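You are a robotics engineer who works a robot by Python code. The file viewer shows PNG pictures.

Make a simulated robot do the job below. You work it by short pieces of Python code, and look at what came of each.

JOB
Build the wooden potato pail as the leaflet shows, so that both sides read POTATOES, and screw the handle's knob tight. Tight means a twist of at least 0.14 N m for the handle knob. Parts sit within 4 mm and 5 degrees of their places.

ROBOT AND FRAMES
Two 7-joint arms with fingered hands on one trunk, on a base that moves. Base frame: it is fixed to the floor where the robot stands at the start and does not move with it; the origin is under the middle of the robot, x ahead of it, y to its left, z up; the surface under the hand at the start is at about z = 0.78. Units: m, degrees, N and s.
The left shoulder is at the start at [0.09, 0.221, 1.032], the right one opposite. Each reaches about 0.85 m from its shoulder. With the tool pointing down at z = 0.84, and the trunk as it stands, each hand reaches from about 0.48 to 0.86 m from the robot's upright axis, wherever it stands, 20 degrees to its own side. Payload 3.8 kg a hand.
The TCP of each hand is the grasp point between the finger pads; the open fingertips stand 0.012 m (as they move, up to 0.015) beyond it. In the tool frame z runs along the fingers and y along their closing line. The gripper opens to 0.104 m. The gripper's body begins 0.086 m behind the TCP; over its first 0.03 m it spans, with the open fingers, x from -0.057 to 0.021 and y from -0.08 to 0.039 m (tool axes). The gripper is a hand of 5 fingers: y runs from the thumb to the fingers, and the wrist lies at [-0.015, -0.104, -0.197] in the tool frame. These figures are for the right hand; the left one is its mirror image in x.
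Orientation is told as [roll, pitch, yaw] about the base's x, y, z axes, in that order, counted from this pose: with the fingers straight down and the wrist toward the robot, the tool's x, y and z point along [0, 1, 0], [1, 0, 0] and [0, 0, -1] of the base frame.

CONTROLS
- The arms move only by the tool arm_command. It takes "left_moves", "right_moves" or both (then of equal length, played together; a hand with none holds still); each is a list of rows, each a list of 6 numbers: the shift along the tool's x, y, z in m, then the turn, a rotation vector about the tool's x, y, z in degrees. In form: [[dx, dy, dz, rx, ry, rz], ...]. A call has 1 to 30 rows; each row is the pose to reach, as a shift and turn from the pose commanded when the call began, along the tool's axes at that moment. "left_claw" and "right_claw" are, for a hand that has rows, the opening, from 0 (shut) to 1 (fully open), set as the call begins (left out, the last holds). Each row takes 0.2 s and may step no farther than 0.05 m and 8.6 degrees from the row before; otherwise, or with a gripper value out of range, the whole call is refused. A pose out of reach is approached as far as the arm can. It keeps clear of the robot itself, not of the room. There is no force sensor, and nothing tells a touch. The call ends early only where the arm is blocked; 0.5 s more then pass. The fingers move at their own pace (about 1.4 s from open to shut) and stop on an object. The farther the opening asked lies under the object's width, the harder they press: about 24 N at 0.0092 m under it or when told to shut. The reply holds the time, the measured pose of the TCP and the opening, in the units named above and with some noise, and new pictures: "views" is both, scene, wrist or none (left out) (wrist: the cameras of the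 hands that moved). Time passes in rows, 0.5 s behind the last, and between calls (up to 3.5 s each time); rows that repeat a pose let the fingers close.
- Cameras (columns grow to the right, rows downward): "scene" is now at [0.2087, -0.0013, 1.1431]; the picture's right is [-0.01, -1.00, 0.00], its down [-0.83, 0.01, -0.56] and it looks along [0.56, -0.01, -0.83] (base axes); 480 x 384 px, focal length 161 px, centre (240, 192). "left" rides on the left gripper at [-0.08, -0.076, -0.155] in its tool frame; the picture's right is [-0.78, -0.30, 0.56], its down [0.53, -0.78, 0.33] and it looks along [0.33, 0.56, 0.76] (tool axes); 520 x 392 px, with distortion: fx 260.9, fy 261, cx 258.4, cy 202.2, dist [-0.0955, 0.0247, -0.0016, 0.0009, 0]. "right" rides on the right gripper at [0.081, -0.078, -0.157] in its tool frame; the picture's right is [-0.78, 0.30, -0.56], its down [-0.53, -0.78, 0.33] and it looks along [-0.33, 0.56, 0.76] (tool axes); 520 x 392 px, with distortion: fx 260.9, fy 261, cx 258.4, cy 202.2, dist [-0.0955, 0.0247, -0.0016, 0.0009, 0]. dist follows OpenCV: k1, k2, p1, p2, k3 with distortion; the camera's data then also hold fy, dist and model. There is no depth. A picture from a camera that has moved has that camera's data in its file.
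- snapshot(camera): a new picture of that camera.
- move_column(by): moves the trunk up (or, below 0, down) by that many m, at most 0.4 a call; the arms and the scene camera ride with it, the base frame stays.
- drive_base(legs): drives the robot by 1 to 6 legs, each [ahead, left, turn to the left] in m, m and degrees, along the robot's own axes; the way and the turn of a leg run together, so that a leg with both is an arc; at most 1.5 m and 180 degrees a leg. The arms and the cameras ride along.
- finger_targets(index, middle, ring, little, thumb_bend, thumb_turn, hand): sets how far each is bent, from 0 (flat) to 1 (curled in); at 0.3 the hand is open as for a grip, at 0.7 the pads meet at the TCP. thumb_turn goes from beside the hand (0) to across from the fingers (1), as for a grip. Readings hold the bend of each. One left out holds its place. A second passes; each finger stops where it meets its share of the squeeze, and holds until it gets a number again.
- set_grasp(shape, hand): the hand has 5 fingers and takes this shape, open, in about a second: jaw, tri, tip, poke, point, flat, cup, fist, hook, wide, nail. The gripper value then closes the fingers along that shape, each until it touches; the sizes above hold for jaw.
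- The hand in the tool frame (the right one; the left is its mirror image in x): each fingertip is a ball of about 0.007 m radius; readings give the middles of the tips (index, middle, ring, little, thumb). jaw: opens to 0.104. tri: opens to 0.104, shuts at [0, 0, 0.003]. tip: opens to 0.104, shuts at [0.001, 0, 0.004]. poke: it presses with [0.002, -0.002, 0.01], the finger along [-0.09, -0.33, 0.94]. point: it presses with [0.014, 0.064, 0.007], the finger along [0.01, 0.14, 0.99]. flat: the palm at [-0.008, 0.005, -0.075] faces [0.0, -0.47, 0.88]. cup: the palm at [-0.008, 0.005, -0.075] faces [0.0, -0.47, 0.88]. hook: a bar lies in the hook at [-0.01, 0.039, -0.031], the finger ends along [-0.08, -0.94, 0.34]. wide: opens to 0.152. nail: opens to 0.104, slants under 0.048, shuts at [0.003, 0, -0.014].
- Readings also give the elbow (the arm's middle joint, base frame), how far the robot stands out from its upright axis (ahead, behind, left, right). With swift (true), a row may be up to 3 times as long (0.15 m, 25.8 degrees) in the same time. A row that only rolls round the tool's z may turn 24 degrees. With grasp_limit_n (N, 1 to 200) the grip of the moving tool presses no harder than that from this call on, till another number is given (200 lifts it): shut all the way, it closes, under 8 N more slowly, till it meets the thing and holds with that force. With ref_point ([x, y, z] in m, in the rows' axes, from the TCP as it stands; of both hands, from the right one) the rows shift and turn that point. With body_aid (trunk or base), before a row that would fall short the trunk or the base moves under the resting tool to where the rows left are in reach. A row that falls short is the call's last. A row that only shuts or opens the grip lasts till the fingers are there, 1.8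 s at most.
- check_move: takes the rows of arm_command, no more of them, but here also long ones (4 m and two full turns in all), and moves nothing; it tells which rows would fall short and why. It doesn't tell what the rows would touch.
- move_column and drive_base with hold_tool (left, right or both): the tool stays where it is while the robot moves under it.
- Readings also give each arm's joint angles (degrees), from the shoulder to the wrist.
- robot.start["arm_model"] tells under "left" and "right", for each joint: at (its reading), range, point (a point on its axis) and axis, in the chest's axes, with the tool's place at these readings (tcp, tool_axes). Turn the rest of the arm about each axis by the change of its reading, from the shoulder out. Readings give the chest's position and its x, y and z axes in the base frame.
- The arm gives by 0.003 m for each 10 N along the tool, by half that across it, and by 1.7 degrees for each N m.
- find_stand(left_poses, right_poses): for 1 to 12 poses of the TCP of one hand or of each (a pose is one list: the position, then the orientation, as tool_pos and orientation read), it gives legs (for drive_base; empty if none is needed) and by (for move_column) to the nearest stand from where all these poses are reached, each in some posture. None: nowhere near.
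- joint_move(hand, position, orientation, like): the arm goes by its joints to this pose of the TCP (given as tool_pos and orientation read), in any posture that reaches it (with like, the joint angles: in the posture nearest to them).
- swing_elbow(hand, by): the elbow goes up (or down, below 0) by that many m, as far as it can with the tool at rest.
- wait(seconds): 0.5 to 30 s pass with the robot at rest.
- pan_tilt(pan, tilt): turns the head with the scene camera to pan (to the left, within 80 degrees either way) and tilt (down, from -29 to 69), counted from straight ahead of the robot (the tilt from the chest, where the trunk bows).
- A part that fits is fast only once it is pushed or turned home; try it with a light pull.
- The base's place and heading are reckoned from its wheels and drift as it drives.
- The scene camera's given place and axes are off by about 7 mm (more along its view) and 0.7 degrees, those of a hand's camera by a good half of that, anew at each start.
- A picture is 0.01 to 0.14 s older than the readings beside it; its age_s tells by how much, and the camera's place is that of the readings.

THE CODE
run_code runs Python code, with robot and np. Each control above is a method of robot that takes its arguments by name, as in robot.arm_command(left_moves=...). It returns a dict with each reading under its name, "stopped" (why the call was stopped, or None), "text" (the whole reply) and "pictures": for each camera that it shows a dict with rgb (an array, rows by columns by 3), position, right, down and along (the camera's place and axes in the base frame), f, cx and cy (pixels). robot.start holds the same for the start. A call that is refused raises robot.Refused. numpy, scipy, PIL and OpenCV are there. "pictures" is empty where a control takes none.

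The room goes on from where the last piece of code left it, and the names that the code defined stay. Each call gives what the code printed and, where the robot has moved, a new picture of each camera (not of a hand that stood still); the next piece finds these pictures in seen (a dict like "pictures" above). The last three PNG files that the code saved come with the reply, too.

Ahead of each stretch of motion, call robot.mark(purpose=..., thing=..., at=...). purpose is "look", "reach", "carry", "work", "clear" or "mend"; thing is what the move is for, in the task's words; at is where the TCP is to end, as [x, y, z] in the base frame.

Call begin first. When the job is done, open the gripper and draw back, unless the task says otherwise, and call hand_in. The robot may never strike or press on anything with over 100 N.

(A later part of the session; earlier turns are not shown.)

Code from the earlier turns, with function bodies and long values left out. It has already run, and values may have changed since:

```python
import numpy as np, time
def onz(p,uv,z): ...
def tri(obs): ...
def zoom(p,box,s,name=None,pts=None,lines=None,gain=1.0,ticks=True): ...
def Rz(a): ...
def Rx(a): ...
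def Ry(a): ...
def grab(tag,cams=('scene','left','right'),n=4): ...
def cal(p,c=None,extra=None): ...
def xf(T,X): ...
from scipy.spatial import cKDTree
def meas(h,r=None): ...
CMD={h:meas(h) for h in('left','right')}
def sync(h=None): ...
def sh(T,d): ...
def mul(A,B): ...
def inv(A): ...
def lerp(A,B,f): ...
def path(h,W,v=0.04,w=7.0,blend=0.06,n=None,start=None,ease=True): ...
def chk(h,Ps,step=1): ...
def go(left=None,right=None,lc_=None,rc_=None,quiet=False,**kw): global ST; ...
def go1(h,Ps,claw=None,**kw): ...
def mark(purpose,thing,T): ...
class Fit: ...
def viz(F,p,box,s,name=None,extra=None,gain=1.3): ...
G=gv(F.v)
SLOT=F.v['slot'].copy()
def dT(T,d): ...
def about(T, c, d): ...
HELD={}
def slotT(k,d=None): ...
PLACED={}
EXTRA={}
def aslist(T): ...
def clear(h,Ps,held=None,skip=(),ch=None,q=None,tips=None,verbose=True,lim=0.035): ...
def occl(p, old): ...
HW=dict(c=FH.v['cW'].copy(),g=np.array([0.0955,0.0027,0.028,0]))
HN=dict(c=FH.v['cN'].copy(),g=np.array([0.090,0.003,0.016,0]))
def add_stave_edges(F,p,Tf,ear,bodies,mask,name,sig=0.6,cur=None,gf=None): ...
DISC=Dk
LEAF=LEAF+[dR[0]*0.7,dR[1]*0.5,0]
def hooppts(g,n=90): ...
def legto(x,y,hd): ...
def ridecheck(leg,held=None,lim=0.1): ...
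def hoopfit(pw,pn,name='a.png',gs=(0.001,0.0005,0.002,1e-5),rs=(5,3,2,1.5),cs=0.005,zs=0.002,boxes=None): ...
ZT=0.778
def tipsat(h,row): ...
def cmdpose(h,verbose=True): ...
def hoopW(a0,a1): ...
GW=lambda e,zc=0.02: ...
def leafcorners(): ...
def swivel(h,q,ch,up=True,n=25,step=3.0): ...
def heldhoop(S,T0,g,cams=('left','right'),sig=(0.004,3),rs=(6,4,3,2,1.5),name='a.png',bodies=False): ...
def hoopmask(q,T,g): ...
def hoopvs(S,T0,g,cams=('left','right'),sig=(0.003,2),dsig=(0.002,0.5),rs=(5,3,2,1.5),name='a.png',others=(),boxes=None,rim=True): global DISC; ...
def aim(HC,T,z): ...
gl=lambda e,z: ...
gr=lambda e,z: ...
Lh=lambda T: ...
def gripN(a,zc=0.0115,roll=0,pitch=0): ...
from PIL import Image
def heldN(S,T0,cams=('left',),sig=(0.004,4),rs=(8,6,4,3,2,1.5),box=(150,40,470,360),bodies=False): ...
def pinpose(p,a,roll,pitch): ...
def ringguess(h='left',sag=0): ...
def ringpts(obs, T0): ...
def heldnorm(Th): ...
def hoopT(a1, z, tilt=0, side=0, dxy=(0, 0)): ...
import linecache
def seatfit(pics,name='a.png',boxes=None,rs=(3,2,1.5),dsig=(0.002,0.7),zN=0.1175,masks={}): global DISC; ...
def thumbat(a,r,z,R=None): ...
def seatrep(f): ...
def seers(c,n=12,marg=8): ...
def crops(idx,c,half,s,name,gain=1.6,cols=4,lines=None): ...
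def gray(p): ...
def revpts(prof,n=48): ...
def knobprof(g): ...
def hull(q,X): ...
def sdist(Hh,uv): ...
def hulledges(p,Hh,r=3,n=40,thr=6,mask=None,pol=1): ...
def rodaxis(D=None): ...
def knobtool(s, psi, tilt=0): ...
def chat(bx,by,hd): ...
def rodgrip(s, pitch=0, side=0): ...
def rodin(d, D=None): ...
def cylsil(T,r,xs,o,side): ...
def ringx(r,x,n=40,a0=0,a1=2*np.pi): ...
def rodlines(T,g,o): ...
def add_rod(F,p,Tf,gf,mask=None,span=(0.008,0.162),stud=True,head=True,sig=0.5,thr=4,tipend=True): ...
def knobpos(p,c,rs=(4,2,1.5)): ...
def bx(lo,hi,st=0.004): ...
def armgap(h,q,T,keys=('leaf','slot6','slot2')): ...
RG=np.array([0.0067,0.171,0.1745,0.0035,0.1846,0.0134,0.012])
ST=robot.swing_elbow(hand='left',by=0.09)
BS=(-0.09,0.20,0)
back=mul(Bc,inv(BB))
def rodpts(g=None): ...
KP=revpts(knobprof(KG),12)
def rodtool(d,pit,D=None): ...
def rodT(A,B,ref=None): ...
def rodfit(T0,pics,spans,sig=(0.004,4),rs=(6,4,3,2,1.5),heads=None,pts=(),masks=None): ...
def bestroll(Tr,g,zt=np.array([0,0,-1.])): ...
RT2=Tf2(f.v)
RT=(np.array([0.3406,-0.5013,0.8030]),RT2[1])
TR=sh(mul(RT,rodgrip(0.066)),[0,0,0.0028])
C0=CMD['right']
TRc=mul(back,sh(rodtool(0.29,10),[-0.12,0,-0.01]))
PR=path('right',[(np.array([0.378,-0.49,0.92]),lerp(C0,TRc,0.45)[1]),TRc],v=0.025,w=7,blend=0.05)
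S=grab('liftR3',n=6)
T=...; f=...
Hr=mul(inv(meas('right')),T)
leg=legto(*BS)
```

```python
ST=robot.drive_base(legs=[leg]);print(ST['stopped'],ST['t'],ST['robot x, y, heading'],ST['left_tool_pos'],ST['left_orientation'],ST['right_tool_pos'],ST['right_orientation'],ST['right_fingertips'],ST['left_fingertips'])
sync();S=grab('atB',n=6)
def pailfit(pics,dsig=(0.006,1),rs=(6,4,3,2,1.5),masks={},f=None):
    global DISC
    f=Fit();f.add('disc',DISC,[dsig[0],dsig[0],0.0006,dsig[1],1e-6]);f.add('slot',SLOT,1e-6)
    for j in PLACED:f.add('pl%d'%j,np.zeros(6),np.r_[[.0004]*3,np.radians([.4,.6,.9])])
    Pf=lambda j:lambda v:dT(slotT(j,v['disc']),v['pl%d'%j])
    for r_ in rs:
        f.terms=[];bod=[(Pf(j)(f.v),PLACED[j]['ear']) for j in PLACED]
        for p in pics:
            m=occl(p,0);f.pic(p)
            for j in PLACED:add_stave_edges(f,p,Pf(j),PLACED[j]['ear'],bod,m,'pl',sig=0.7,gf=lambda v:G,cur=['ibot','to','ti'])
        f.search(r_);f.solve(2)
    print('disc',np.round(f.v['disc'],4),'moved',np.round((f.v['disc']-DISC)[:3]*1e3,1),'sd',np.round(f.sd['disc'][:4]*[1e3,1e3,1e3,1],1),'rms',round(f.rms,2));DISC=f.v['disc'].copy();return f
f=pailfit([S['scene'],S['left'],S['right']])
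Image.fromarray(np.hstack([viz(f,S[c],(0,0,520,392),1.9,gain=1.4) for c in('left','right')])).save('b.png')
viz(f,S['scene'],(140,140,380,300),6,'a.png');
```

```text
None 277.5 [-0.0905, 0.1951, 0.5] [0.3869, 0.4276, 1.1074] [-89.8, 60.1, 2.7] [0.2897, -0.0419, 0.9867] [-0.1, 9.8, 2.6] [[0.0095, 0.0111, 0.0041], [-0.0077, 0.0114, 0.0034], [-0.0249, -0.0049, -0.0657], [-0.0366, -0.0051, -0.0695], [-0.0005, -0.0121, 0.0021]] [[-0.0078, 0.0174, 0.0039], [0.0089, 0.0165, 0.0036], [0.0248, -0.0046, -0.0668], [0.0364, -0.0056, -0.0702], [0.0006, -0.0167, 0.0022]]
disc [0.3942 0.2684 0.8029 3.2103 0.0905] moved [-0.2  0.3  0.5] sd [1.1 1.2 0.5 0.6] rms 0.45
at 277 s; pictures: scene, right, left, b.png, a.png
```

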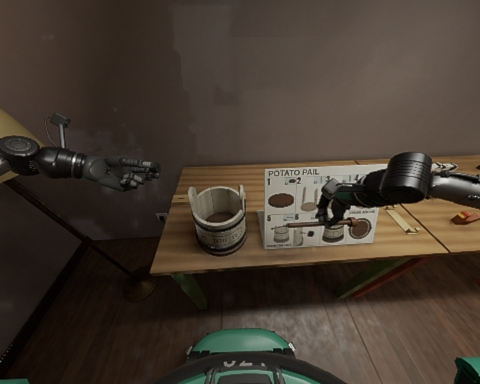

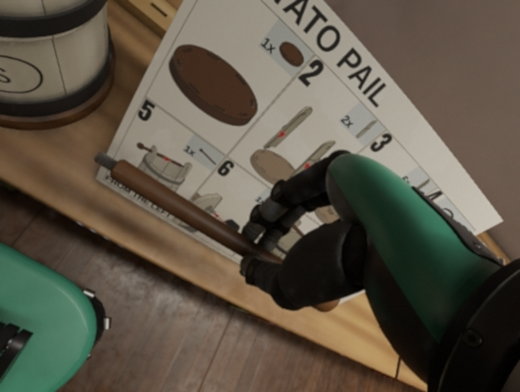

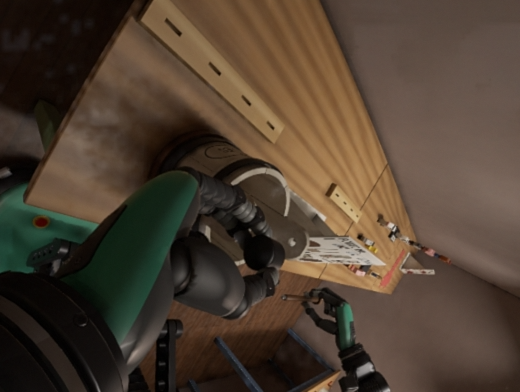

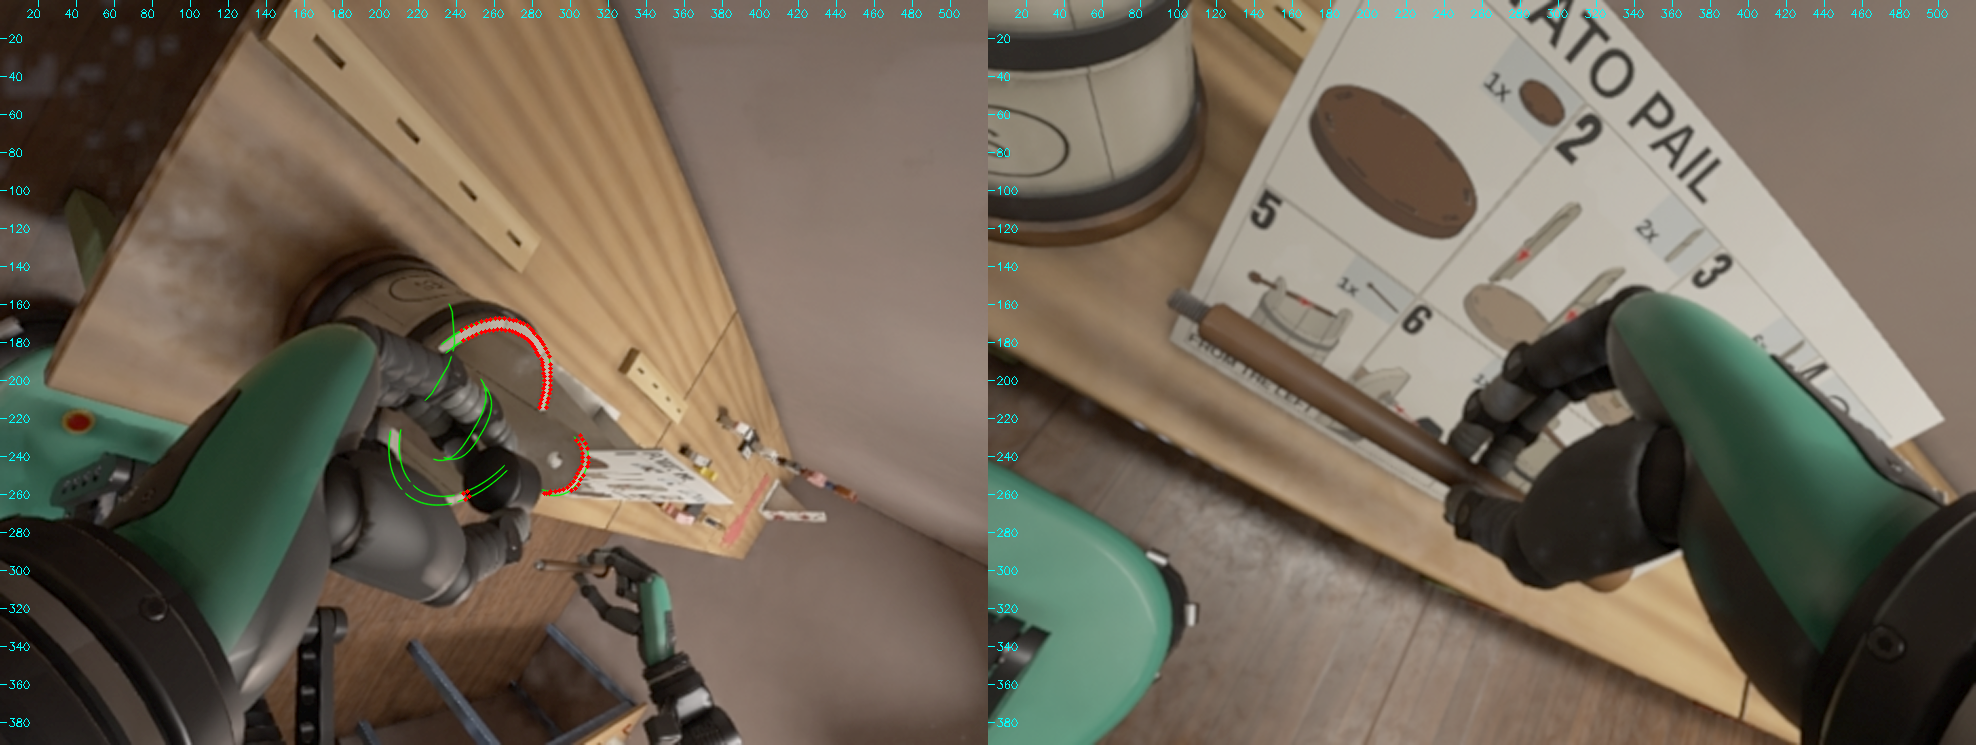

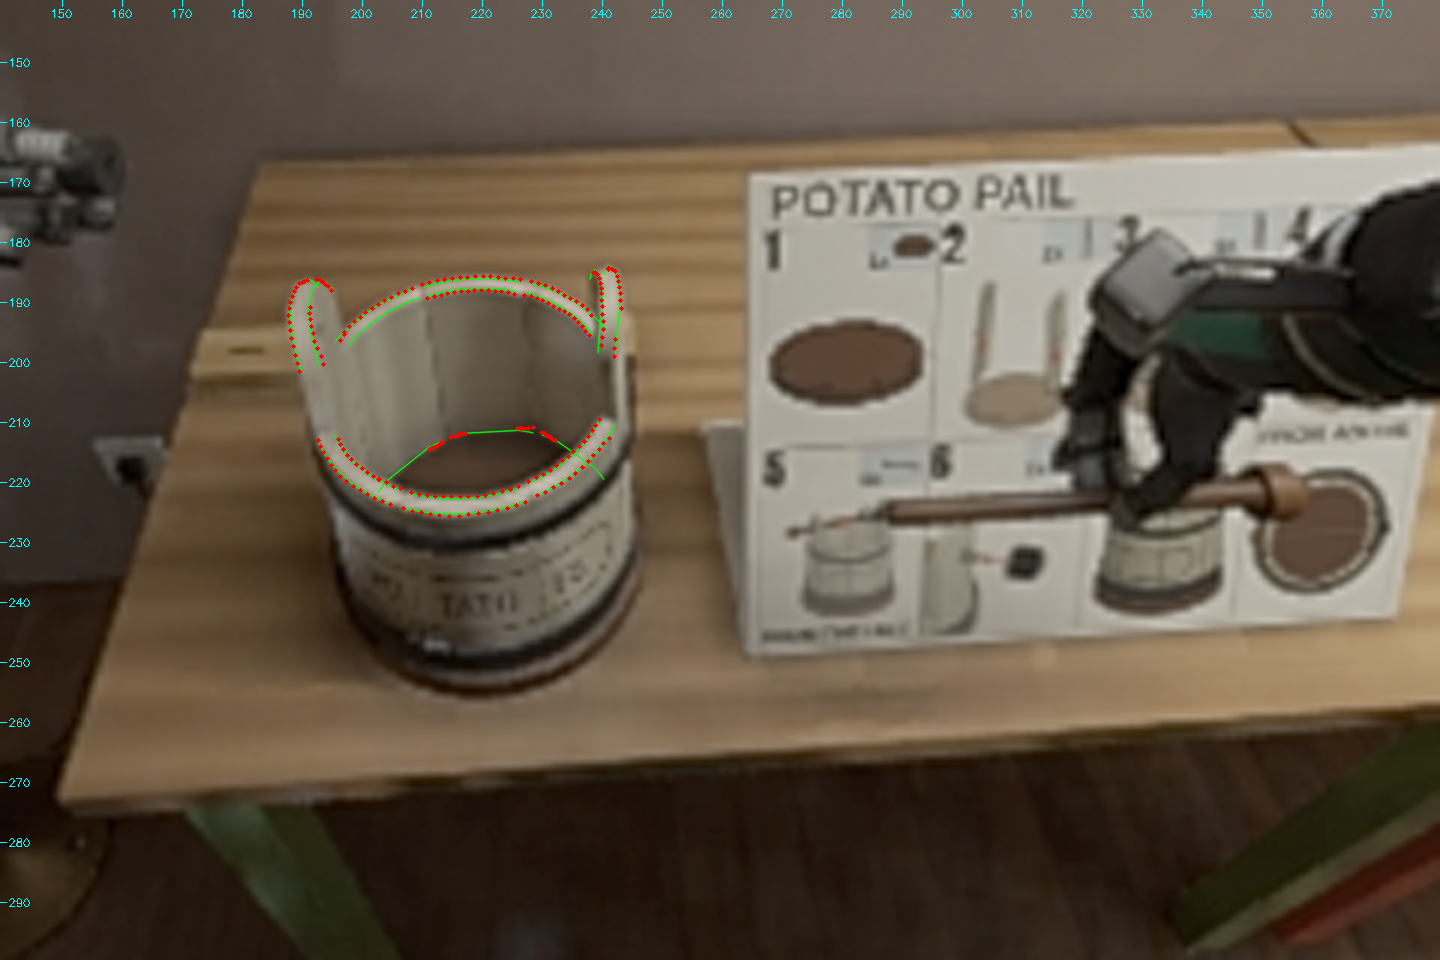

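```python
ps_,pr_=f.cam(S['scene']),f.cam(S['right'])
BLc=tri([(ps_,np.array([264.2,248.9])),(pr_,np.array([96,181.5]))]);TRc_=onz(pr_,np.array([503,220.5]),1.04);TLc_=onz(ps_,np.array([264.6,168.5]),1.04);print('BL',BLc,onz(ps_,np.array([264.2,248.9]),ZT),'TL',TLc_,'TR',TRc_,tri([(pr_,np.array([503,220.5])),(f.cam(S['left']),np.array([386,265.5]))]))
t=cKDTree(LEAF);print(t.query([BLc[0],TLc_])[0]);sel=(np.abs(LEAF[:,2]-0.992)<0.006)&(np.abs(LEAF[:,1])<0.1);print(np.unique(np.round(LEAF[sel][:,[0,2]],3),axis=0)[:8],LEAF[:,1].max())
DISC[2]=0.8025;DISC[3]=2.9
EXTRA['hoopN']=xf((DISC[:3]+[0,0,0.1178],np.eye(3)),hooppts(HN['g']));EXTRA['hoopW']=xf((DISC[:3].copy(),np.eye(3)),hooppts(HW['g']))
CMD['left']=cmdpose('left');CMD['right']=cmdpose('right')
gR=inv(HELD['right'])
def rodat(d,pit,yaw=0,tilt=0,off=(0,0),D=None):
    # rod pose d short of home, turned about the first hole's centre
    H=rodin(0,D);H=mul(H,(np.array([0.0045,off[0],off[1]]),Rz(yaw)@Ry(tilt)));return mul(H,(np.array([-0.0045-d,0,0]),Rx(pit)))
Tpre=mul(rodat(0.200,-10,-2),gR);TW=sh(knobtool(0.155,-120),[0.0,0,0])
PR=path('right',[lerp(CMD['right'],sh(Tpre,[-0.02,-0.01,0]),0.8),Tpre],v=0.025,w=6,blend=0.04,n=13)
PL=path('left',[lerp(CMD['left'],sh(TW,[0,0.01,0.02]),0.6),TW],v=0.03,w=7,blend=0.04,n=13)
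br,tr=clear('right',PR,held=rodpts(),lim=0.04);bl,tl=clear('left',PL,held=KP,lim=0.12);print(np.round(aslist(Tpre),3))
print(chk('left',PL)[:60]);print(chk('right',PR+[mul(rodat(0.09,-10),gR)])[:60])
```

```text
BL (array([0.311 , 0.1036, 0.7839]), [array([0.3, 0.3]), array([-0.1, -1.2])]) [0.3152 0.1035 0.778 ] TL [0.4664 0.111  1.04  ] TR [ 0.4879 -0.3154  1.04  ] (array([ 0.4816, -0.3065,  1.0439]), [array([ 1.1, -0.2]), array([-0.3, -0.1])])
[0.0027 0.0044]
[[0.432 0.988]
 [0.433 0.988]
 [0.434 0.988]
 [0.435 0.988]
 [0.435 0.995]
 [0.436 0.988]
 [0.436 0.995]
 [0.437 0.988]] 0.11107598241831577
left commanded - believed (array([-2.1,  0.6,  0.7]), array([-0.07, -0.2 ,  0.  ])) measured - commanded (array([ 2.1, -0.6, -0.7]), array([ 0.07,  0.2 , -0.  ]))
right commanded - believed (array([0. , 0.4, 1.1]), array([-0.03, -0.06, -0.1 ])) measured - commanded (array([-0. , -0.4, -1.1]), array([0.03, 0.06, 0.1 ]))
right 13 rows; ik err 0.0 q end [ 88.  60. -92. 127.  37. -71.  77.] | leaf-f0 14@12, slot6-held 16@12, leaf-held 18@12
left 13 rows; ik err 0.0 q end [ 75.  60. -84.  72. 142. -89. 112.] | slot2-held 53@12, slot2-f0 56@12, hoopN-f0 61@12, lamp-wrist 63@12, hoopN-held 63@12, slot3-held 70@12, slot3-f1 70@12, slot1-held 71@12, slot1-f0 73@12
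[  0.4     0.048   0.999  -0.178 -10.2     0.868]
every row is in reach
left fingertips at the last pose, as n
every row is in reach
right fingertips at the last pose, as
at 277 s; pictures: scene
```

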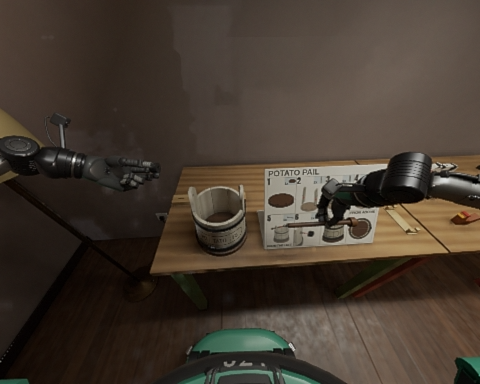

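```python
mark('carry','handle rod',Tpre)
go(left=PL,right=PR);print(ST['right_fingertips'],ST['left_fingertips'],ST['left_elbow'])
S=grab('preIns',n=6)
def holering(D,k,outer=True,pl=None,r=None,n=32):
    T=slotT(k,D);T=T if pl is None else dT(T,pl);t=np.linspace(0,2*np.pi,n);r=r or G['rh'];z=G['hh']+r*np.sin(t);R_=G['Ro']-G['k']*z-(0 if outer else G['th']);y=r*np.cos(t)
    return xf(T,np.c_[np.sqrt(R_**2-y**2)-G['Rs'],y,z])
Tr=mul(meas('right'),HELD['right'])
def overlay(p,box,s,Tr,q=None,gain=1.5,D=None):
    q=q or cal(p);D=DISC if D is None else D
    return zoom(q,box,s,gain=gain,lines=rodlines(Tr,RG,q['position'])+[(holering(D,k,o),1) for k in(2,6) for o in(True,False)])
Image.fromarray(overlay(S['right'],(0,60,340,340),4.5,Tr)).save('a.png')
Image.fromarray(np.hstack([overlay(S['left'],(200,100,420,330),4,Tr),overlay(S['scene'],(180,150,320,265),8,Tr)[:920,:1100]])).save('b.png')
```

```text
t 280.5 stopped None base [-0.0904, 0.195, 0.5] chest [-0.1012, 0.1979, 1.221]
  left [0.388, 0.4213, 0.9901] [89.9, 60.0, -177.2] open 0.0214 err mm [ 1.6 -1.9 -2.1] deg [ 0.  0. -0.] q [87.6, 59.8, -102.6, 72.6, 150.8, -84.9, 107.2]
  right [0.4002, 0.0487, 0.9989] [-0.3, -10.0, 0.8] open 0.0088 err mm [-0.   0.8  0.2] deg [-0.1  0.2 -0.1] q [98.5, 59.5, -102.6, 127.4, 39.5, -68.3, 80.5]
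[[0.0089, 0.0099, 0.0041], [-0.01, 0.0099, 0.0038], [-0.0254, -0.0047, -0.0658], [-0.0366, -0.0051, -0.0695], [0.0003, -0.013, 0.0016]] [[-0.0078, 0.0174, 0.0039], [0.0089, 0.0165, 0.0036], [0.0248, -0.0046, -0.0668], [0.0364, -0.0056, -0.0702], [0.0006, -0.0167, 0.0022]] [0.1048, 0.659, 1.1913]
at 280 s; pictures: scene, right, left, a.png, b.png
```

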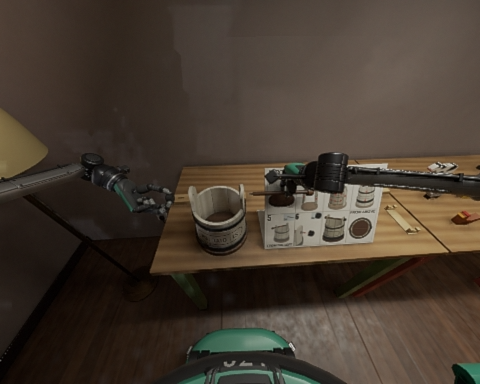

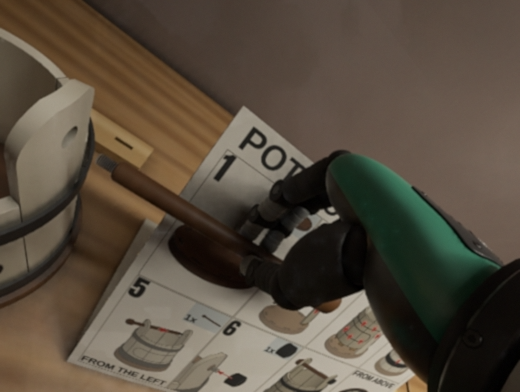

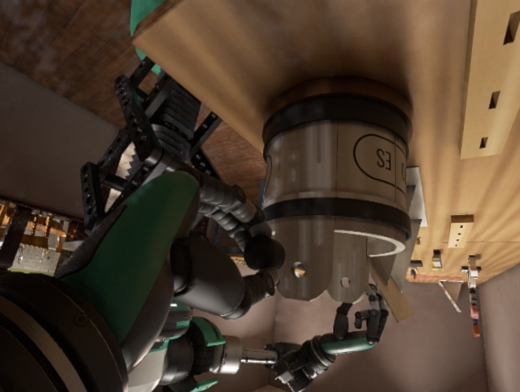

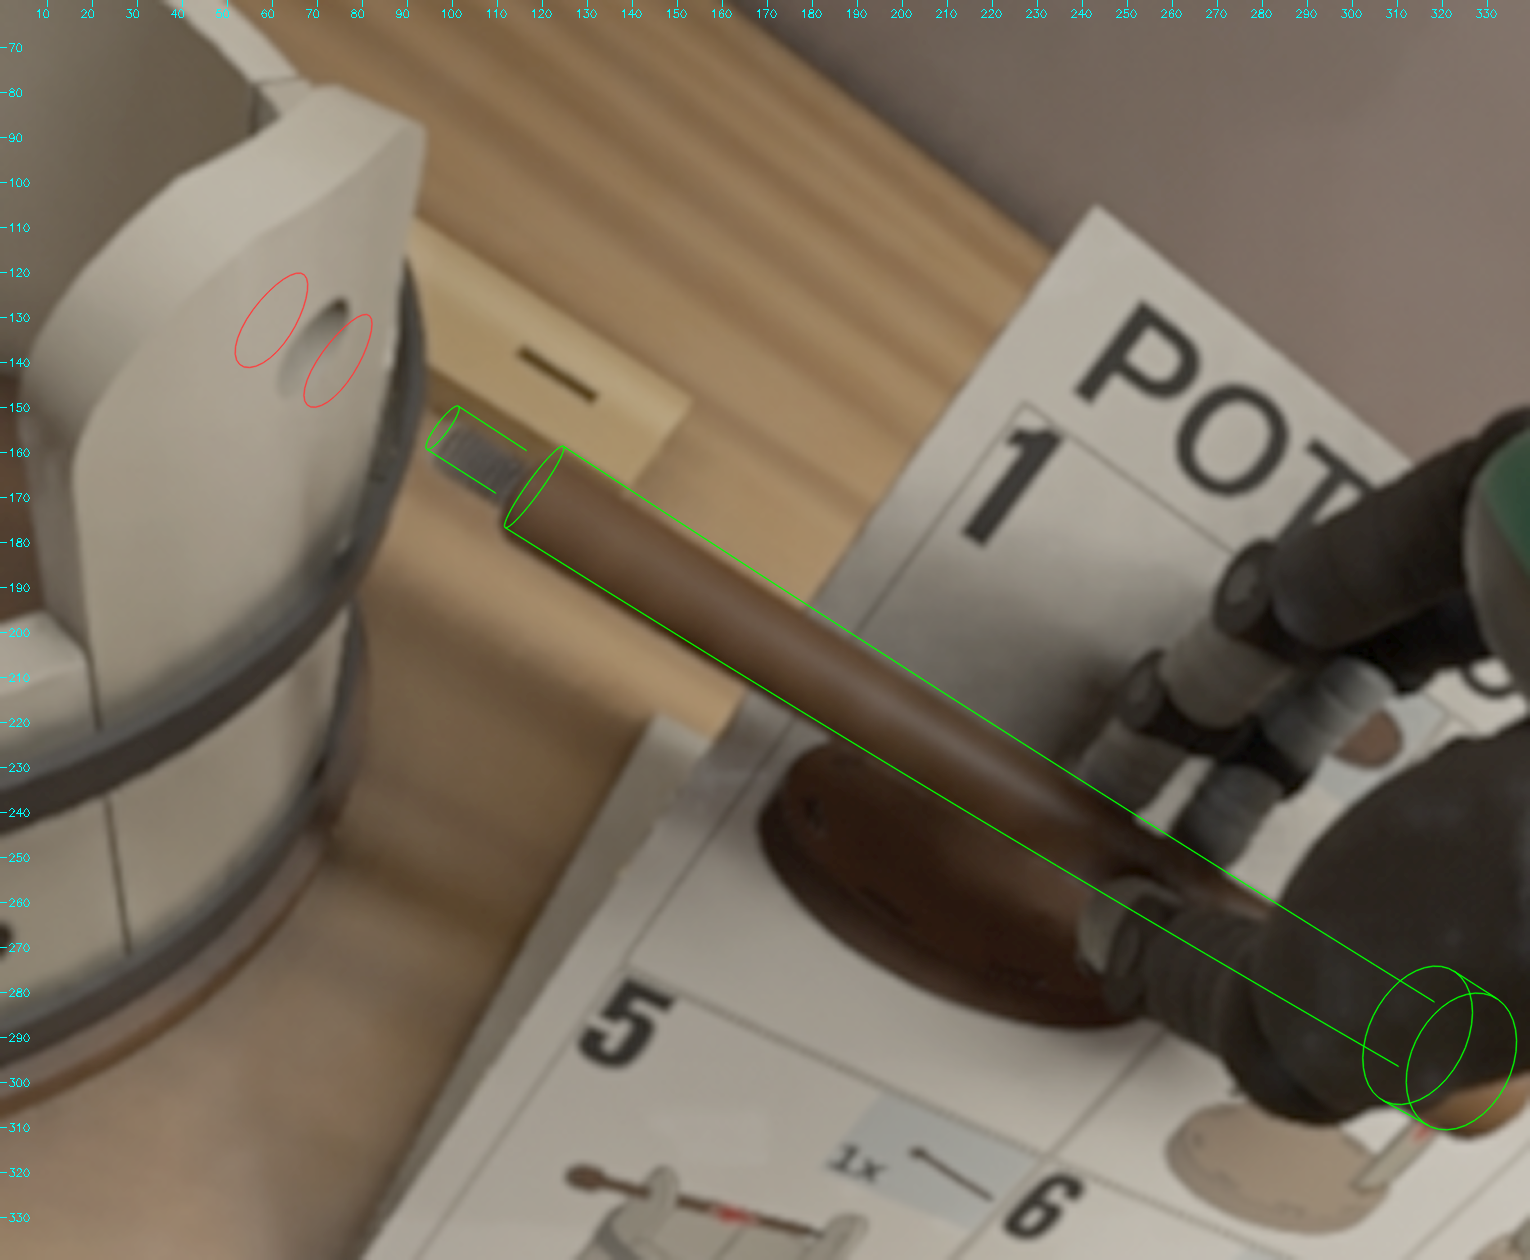

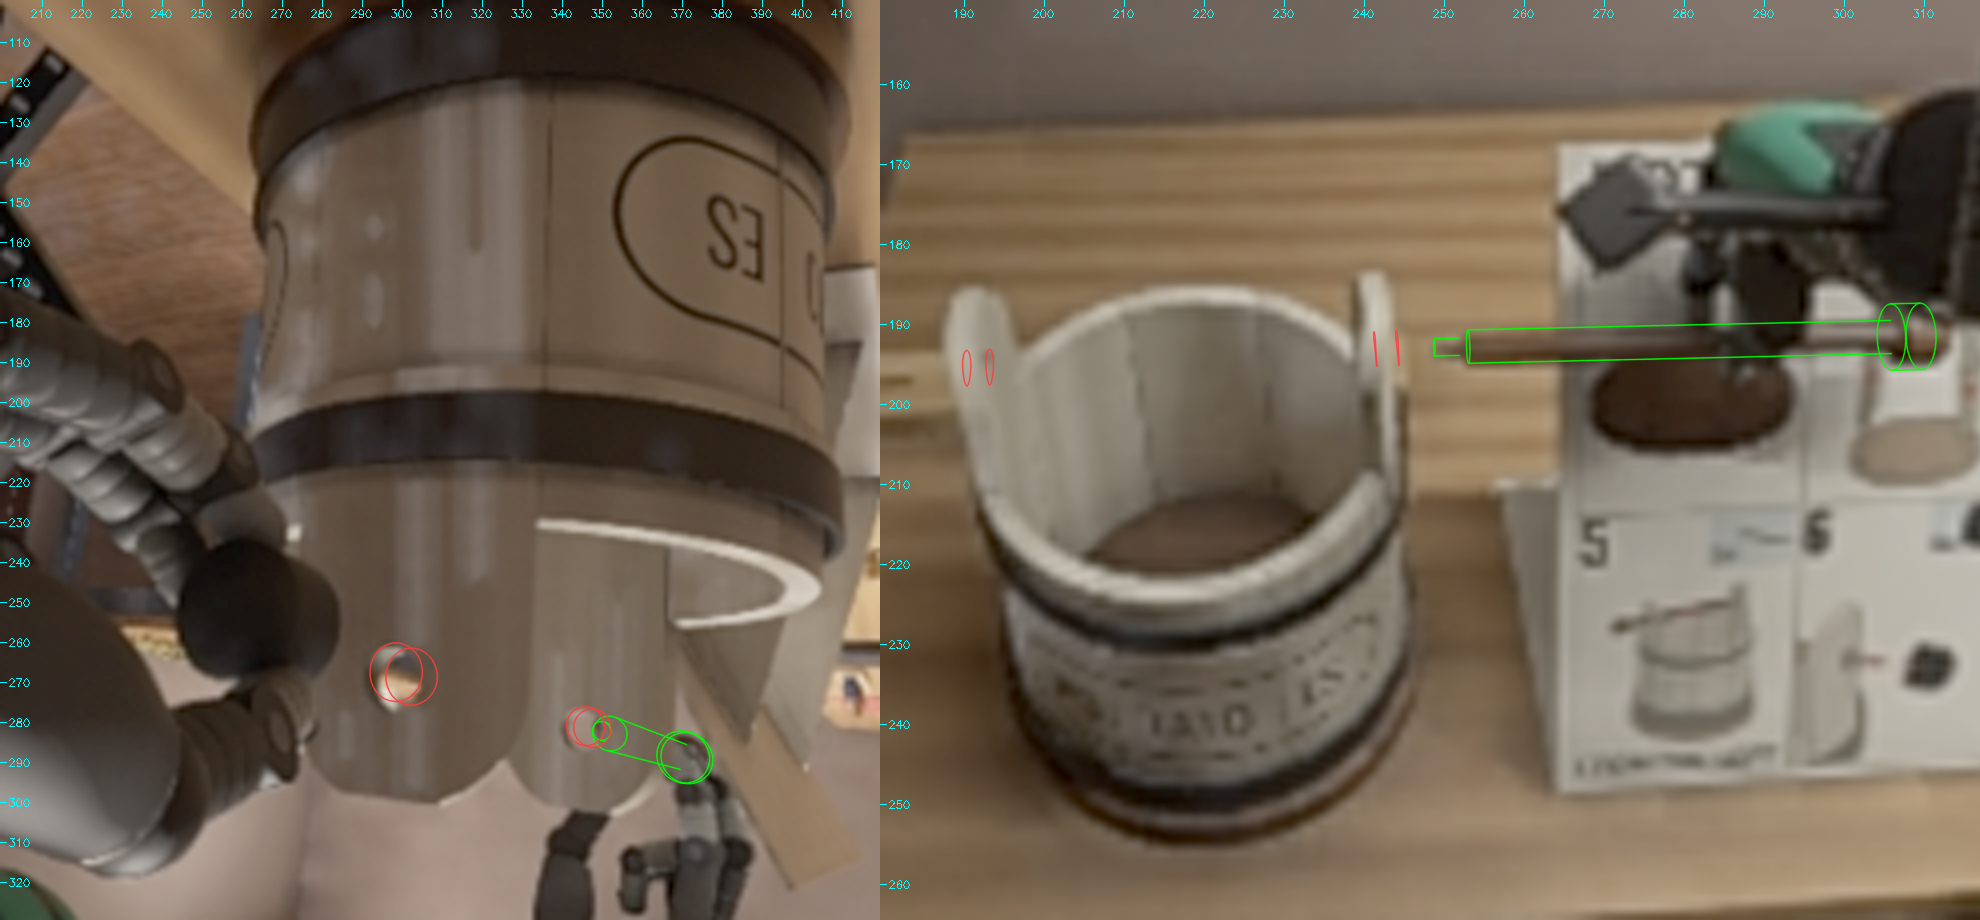

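```python
Image.fromarray(np.hstack([zoom(S['right'],(50,115,130,185),12,gain=1.5),zoom(S['left'],(285,255,365,310),12,gain=1.8)[:660].repeat(1,0) if False else np.pad(zoom(S['left'],(285,255,365,310),12,gain=1.8),((0,180),(0,0),(0,0)))])).save('c.png')
def insfit(S,T0,cams=('right','left','scene'),rodspans={'right':(0.08,0.165),'scene':(0.095,0.165)},pts=(),sig=(0.0015,0.7),rs=(5,3,2,1.5),holes={'right':[(6,True)],'left':[(2,True),(6,False)]},masks={},stud=True):
    global DISC,EARP
    f=Fit();f.add('disc',DISC,[.002,.002,0.0006,0.6,1e-6]);f.add('slot',SLOT,1e-6);f.add('hh',[0.,0.0072],[0.001,0.0004])
    for j in PLACED:f.add('pl%d'%j,EARP.get(j,np.zeros(6)),np.r_[[.0004]*3,np.radians([.4,.8,.9])],prior=np.zeros(6))
    f.add('d',np.zeros(6),np.r_[[sig[0]]*3,1e-6,np.radians([sig[1]]*2)]);Tf=lambda v:about(T0,[0.1,0,0],v['d'])
    Pf=lambda j:lambda v:dT(slotT(j,v['disc']),v['pl%d'%j])
    ring=lambda k,o:lambda v:holering(v['disc'],k,o,v['pl%d'%k]+[0,0,v['hh'][0],0,0,0],v['hh'][1],24)
    for r_ in rs:
        f.terms=[];bod=[(Pf(j)(f.v),PLACED[j]['ear']) for j in PLACED]
        for c in cams:
            p=S[c];m=occl(p,0);f.pic(p)
            if c in masks:m=(lambda m0,k:lambda uv:m0(uv)&k(uv))(m,masks[c])
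            for j in PLACED:add_stave_edges(f,p,Pf(j),PLACED[j]['ear'],bod,m,'pl',sig=0.8,gf=lambda v:G,cur=['ibot','to','ti'])
            for k,o in holes.get(c,[]):f.edge(p,ring(k,o),0.7,'hole',mask=m,thr=3)
            if c in rodspans:add_rod(f,p,Tf,lambda v:RG,span=rodspans[c],head=False,mask=m,sig=0.5 if c!='scene' else 0.7,tipend=False,stud=stud)
        for c,x,uv in pts:f.pt(S[c],(lambda x:lambda v:xf(Tf(v),np.array([x,0,0])))(x),uv,0.7)
        f.search(r_);f.solve(2)
    DISC=f.v['disc'].copy();EARP={j:f.v['pl%d'%j].copy() for j in PLACED};T=Tf(f.v)
    f.H={k:[ring(k,o)(f.v)[:-1].mean(0) for o in(True,False)] for k in(2,6)}
    print('disc',np.round(DISC,4),'hh',np.round(f.v['hh']*1e3,1),'rod d',np.round(f.v['d'][:3]*1e3,1),np.round(np.degrees(f.v['d'][4:]),1),'rms',round(f.rms,2))
    for k in(6,2):print('hole',k,'outer',np.round(f.H[k][0],4),'in rod frame mm',[np.round(xf(inv(T),x)*1e3,1).tolist() for x in f.H[k]],'ear',np.round(EARP[k][:3]*1e3,1),np.round(np.degrees(EARP[k][3:]),1))
    return T,f
EARP={}
T,f=insfit(S,Tr,pts=[('right',RG[4],(98.6,156.6))])
Image.fromarray(viz(f,S['right'],(0,40,260,280),5,gain=1.5)).save('a.png')
Image.fromarray(np.hstack([viz(f,S['left'],(260,190,420,330),6,gain=1.7),viz(f,S['scene'],(180,170,300,275),8,gain=1.5)])).save('b.png')
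```

```text
disc [0.3935 0.2687 0.8034 2.9926 0.0905] hh [-0.9  6.9] rod d [-1.1  0.9 -0.9] [0.3 0.5] rms 0.56
hole 6 outer [0.3978 0.1837 0.9917] in rod frame mm [[201.0, -1.0, 1.0], [209.9, -0.7, 1.1]] ear [ 0.1 -0.  -0.6] [ 0.  -0.1 -0.1]
hole 2 outer [0.3886 0.353  0.9917] in rod frame mm [[370.5, 4.2, 3.3], [361.5, 3.9, 3.2]] ear [ 0.   0.1 -0.5] [-0.1 -0.3 -0. ]
at 280 s; pictures: c.png, a.png, b.png
```

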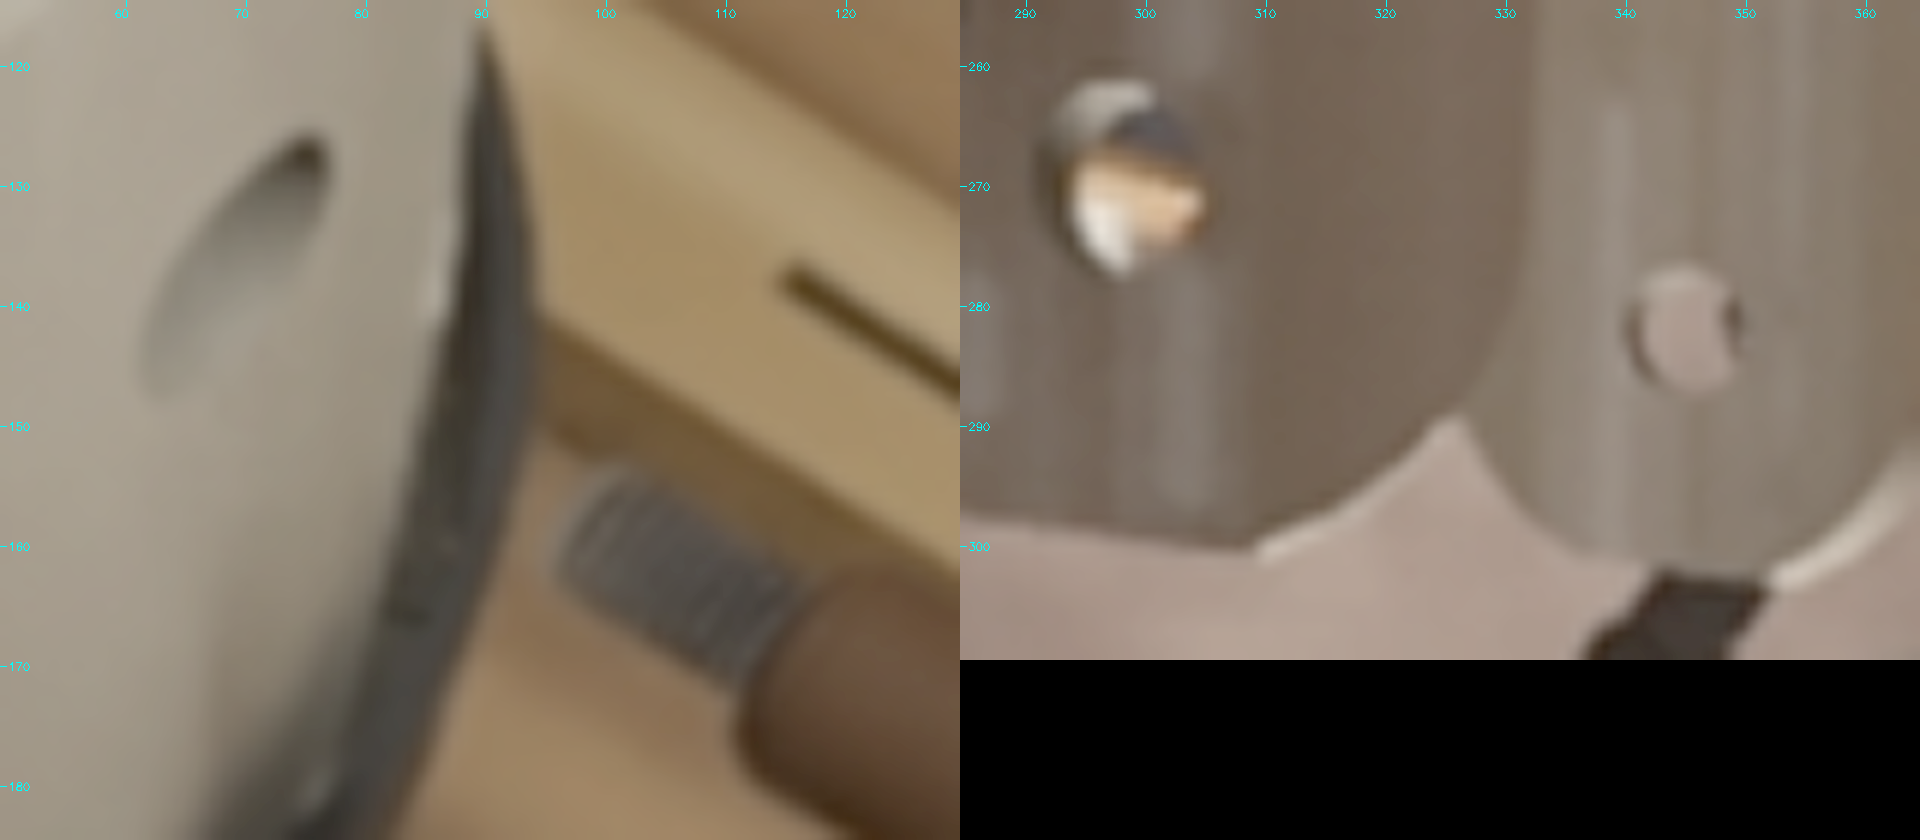

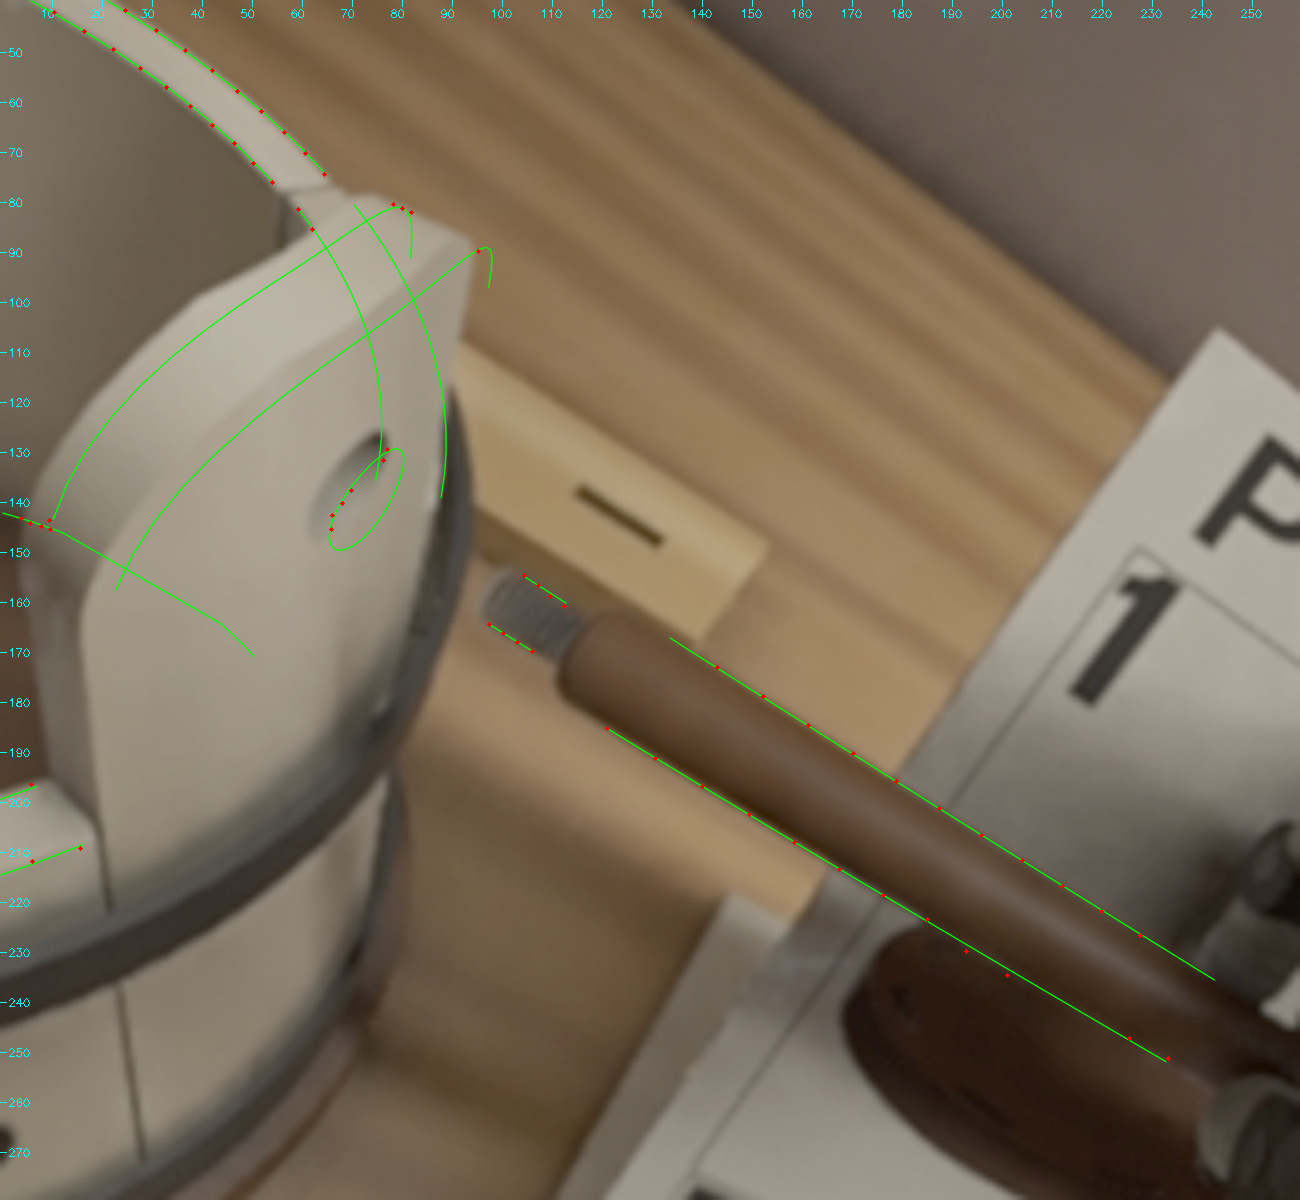

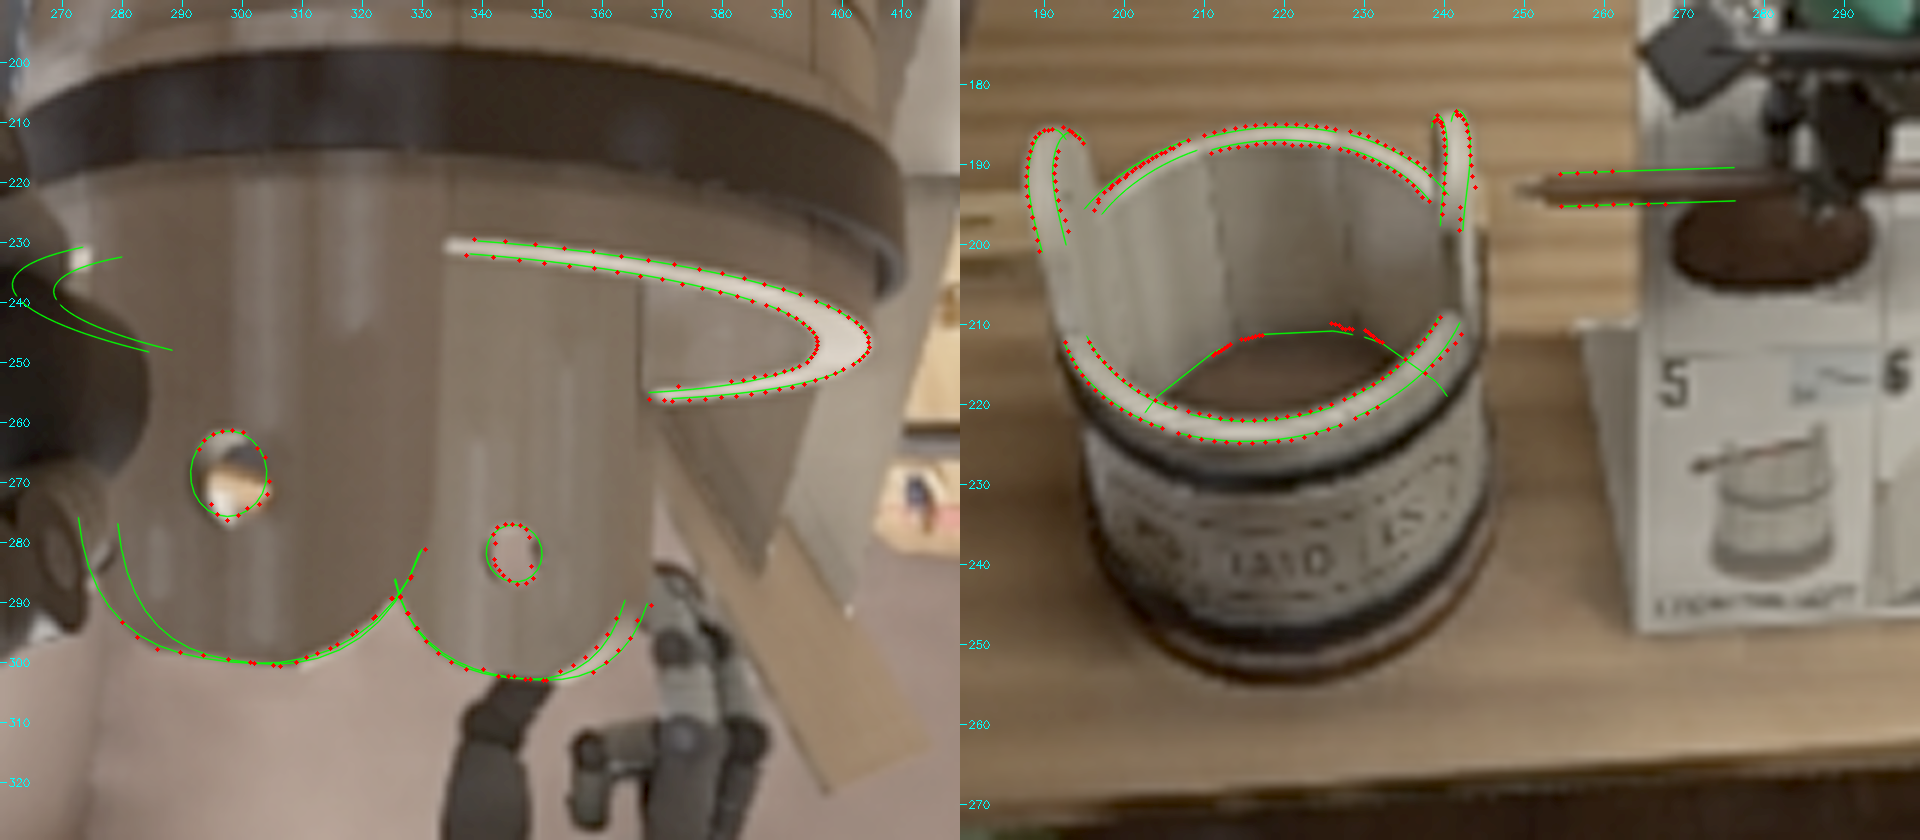

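```python
code=''.join(linecache.cache[insfit.__code__.co_filename][2]);code=code[code.index('def insfit'):code.index('EARP={}\nT,f')]
code=code.replace('stud=True):','stud=True,hpts=()):').replace("        f.search(r_);f.solve(2)","        for c,k,o,uv in hpts:f.pt(S[c],(lambda g:lambda v:g(v)[:-1].mean(0))(ring(k,o)),uv,0.4)\n        f.search(r_);f.solve(2)")
exec(code)
EARP[6]=np.r_[0,0,0,0,np.radians(-0.9),0]
T,f=insfit(S,Tr,pts=[('right',RG[4],(98.6,156.6))],hpts=[('right',6,True,(69.2,137.0))])
Image.fromarray(viz(f,S['right'],(0,40,260,280),5,gain=1.5)).save('a.png')
Image.fromarray(np.hstack([viz(f,S['left'],(260,190,420,330),6,gain=1.7),viz(f,S['scene'],(180,170,300,275),8,gain=1.5)])).save('b.png')
for k in f.v:
    if k.startswith('pic_'):print(np.round(f.v[k][:3]*1e3,1),np.round(np.degrees(f.v[k][3:]),2))
```

```text
disc [0.3933 0.2698 0.8039 3.143  0.0905] hh [-0.3  7.2] rod d [-1.5  0.7 -0.8] [0.3 0.5] rms 0.54
hole 6 outer [0.3973 0.1853 0.9927] in rod frame mm [[203.0, -0.5, 2.0], [211.9, -0.2, 2.1]] ear [-0.2 -0.  -0.6] [ 0.2 -0.2  0.3]
hole 2 outer [0.3885 0.3541 0.9926] in rod frame mm [[371.9, 4.3, 4.3], [363.0, 4.0, 4.1]] ear [ 0.   0.  -0.6] [-0.1 -0.3  0.1]
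[0.1 0.3 0.5] [-0.02  0.03 -0.04]
[-0.3 -0.9 -0.9] [ 0.05 -0.05 -0.06]
[ 0.4 -0.  -0.2] [-0.04  0.05 -0.04]
at 280 s; pictures: a.png, b.png
```

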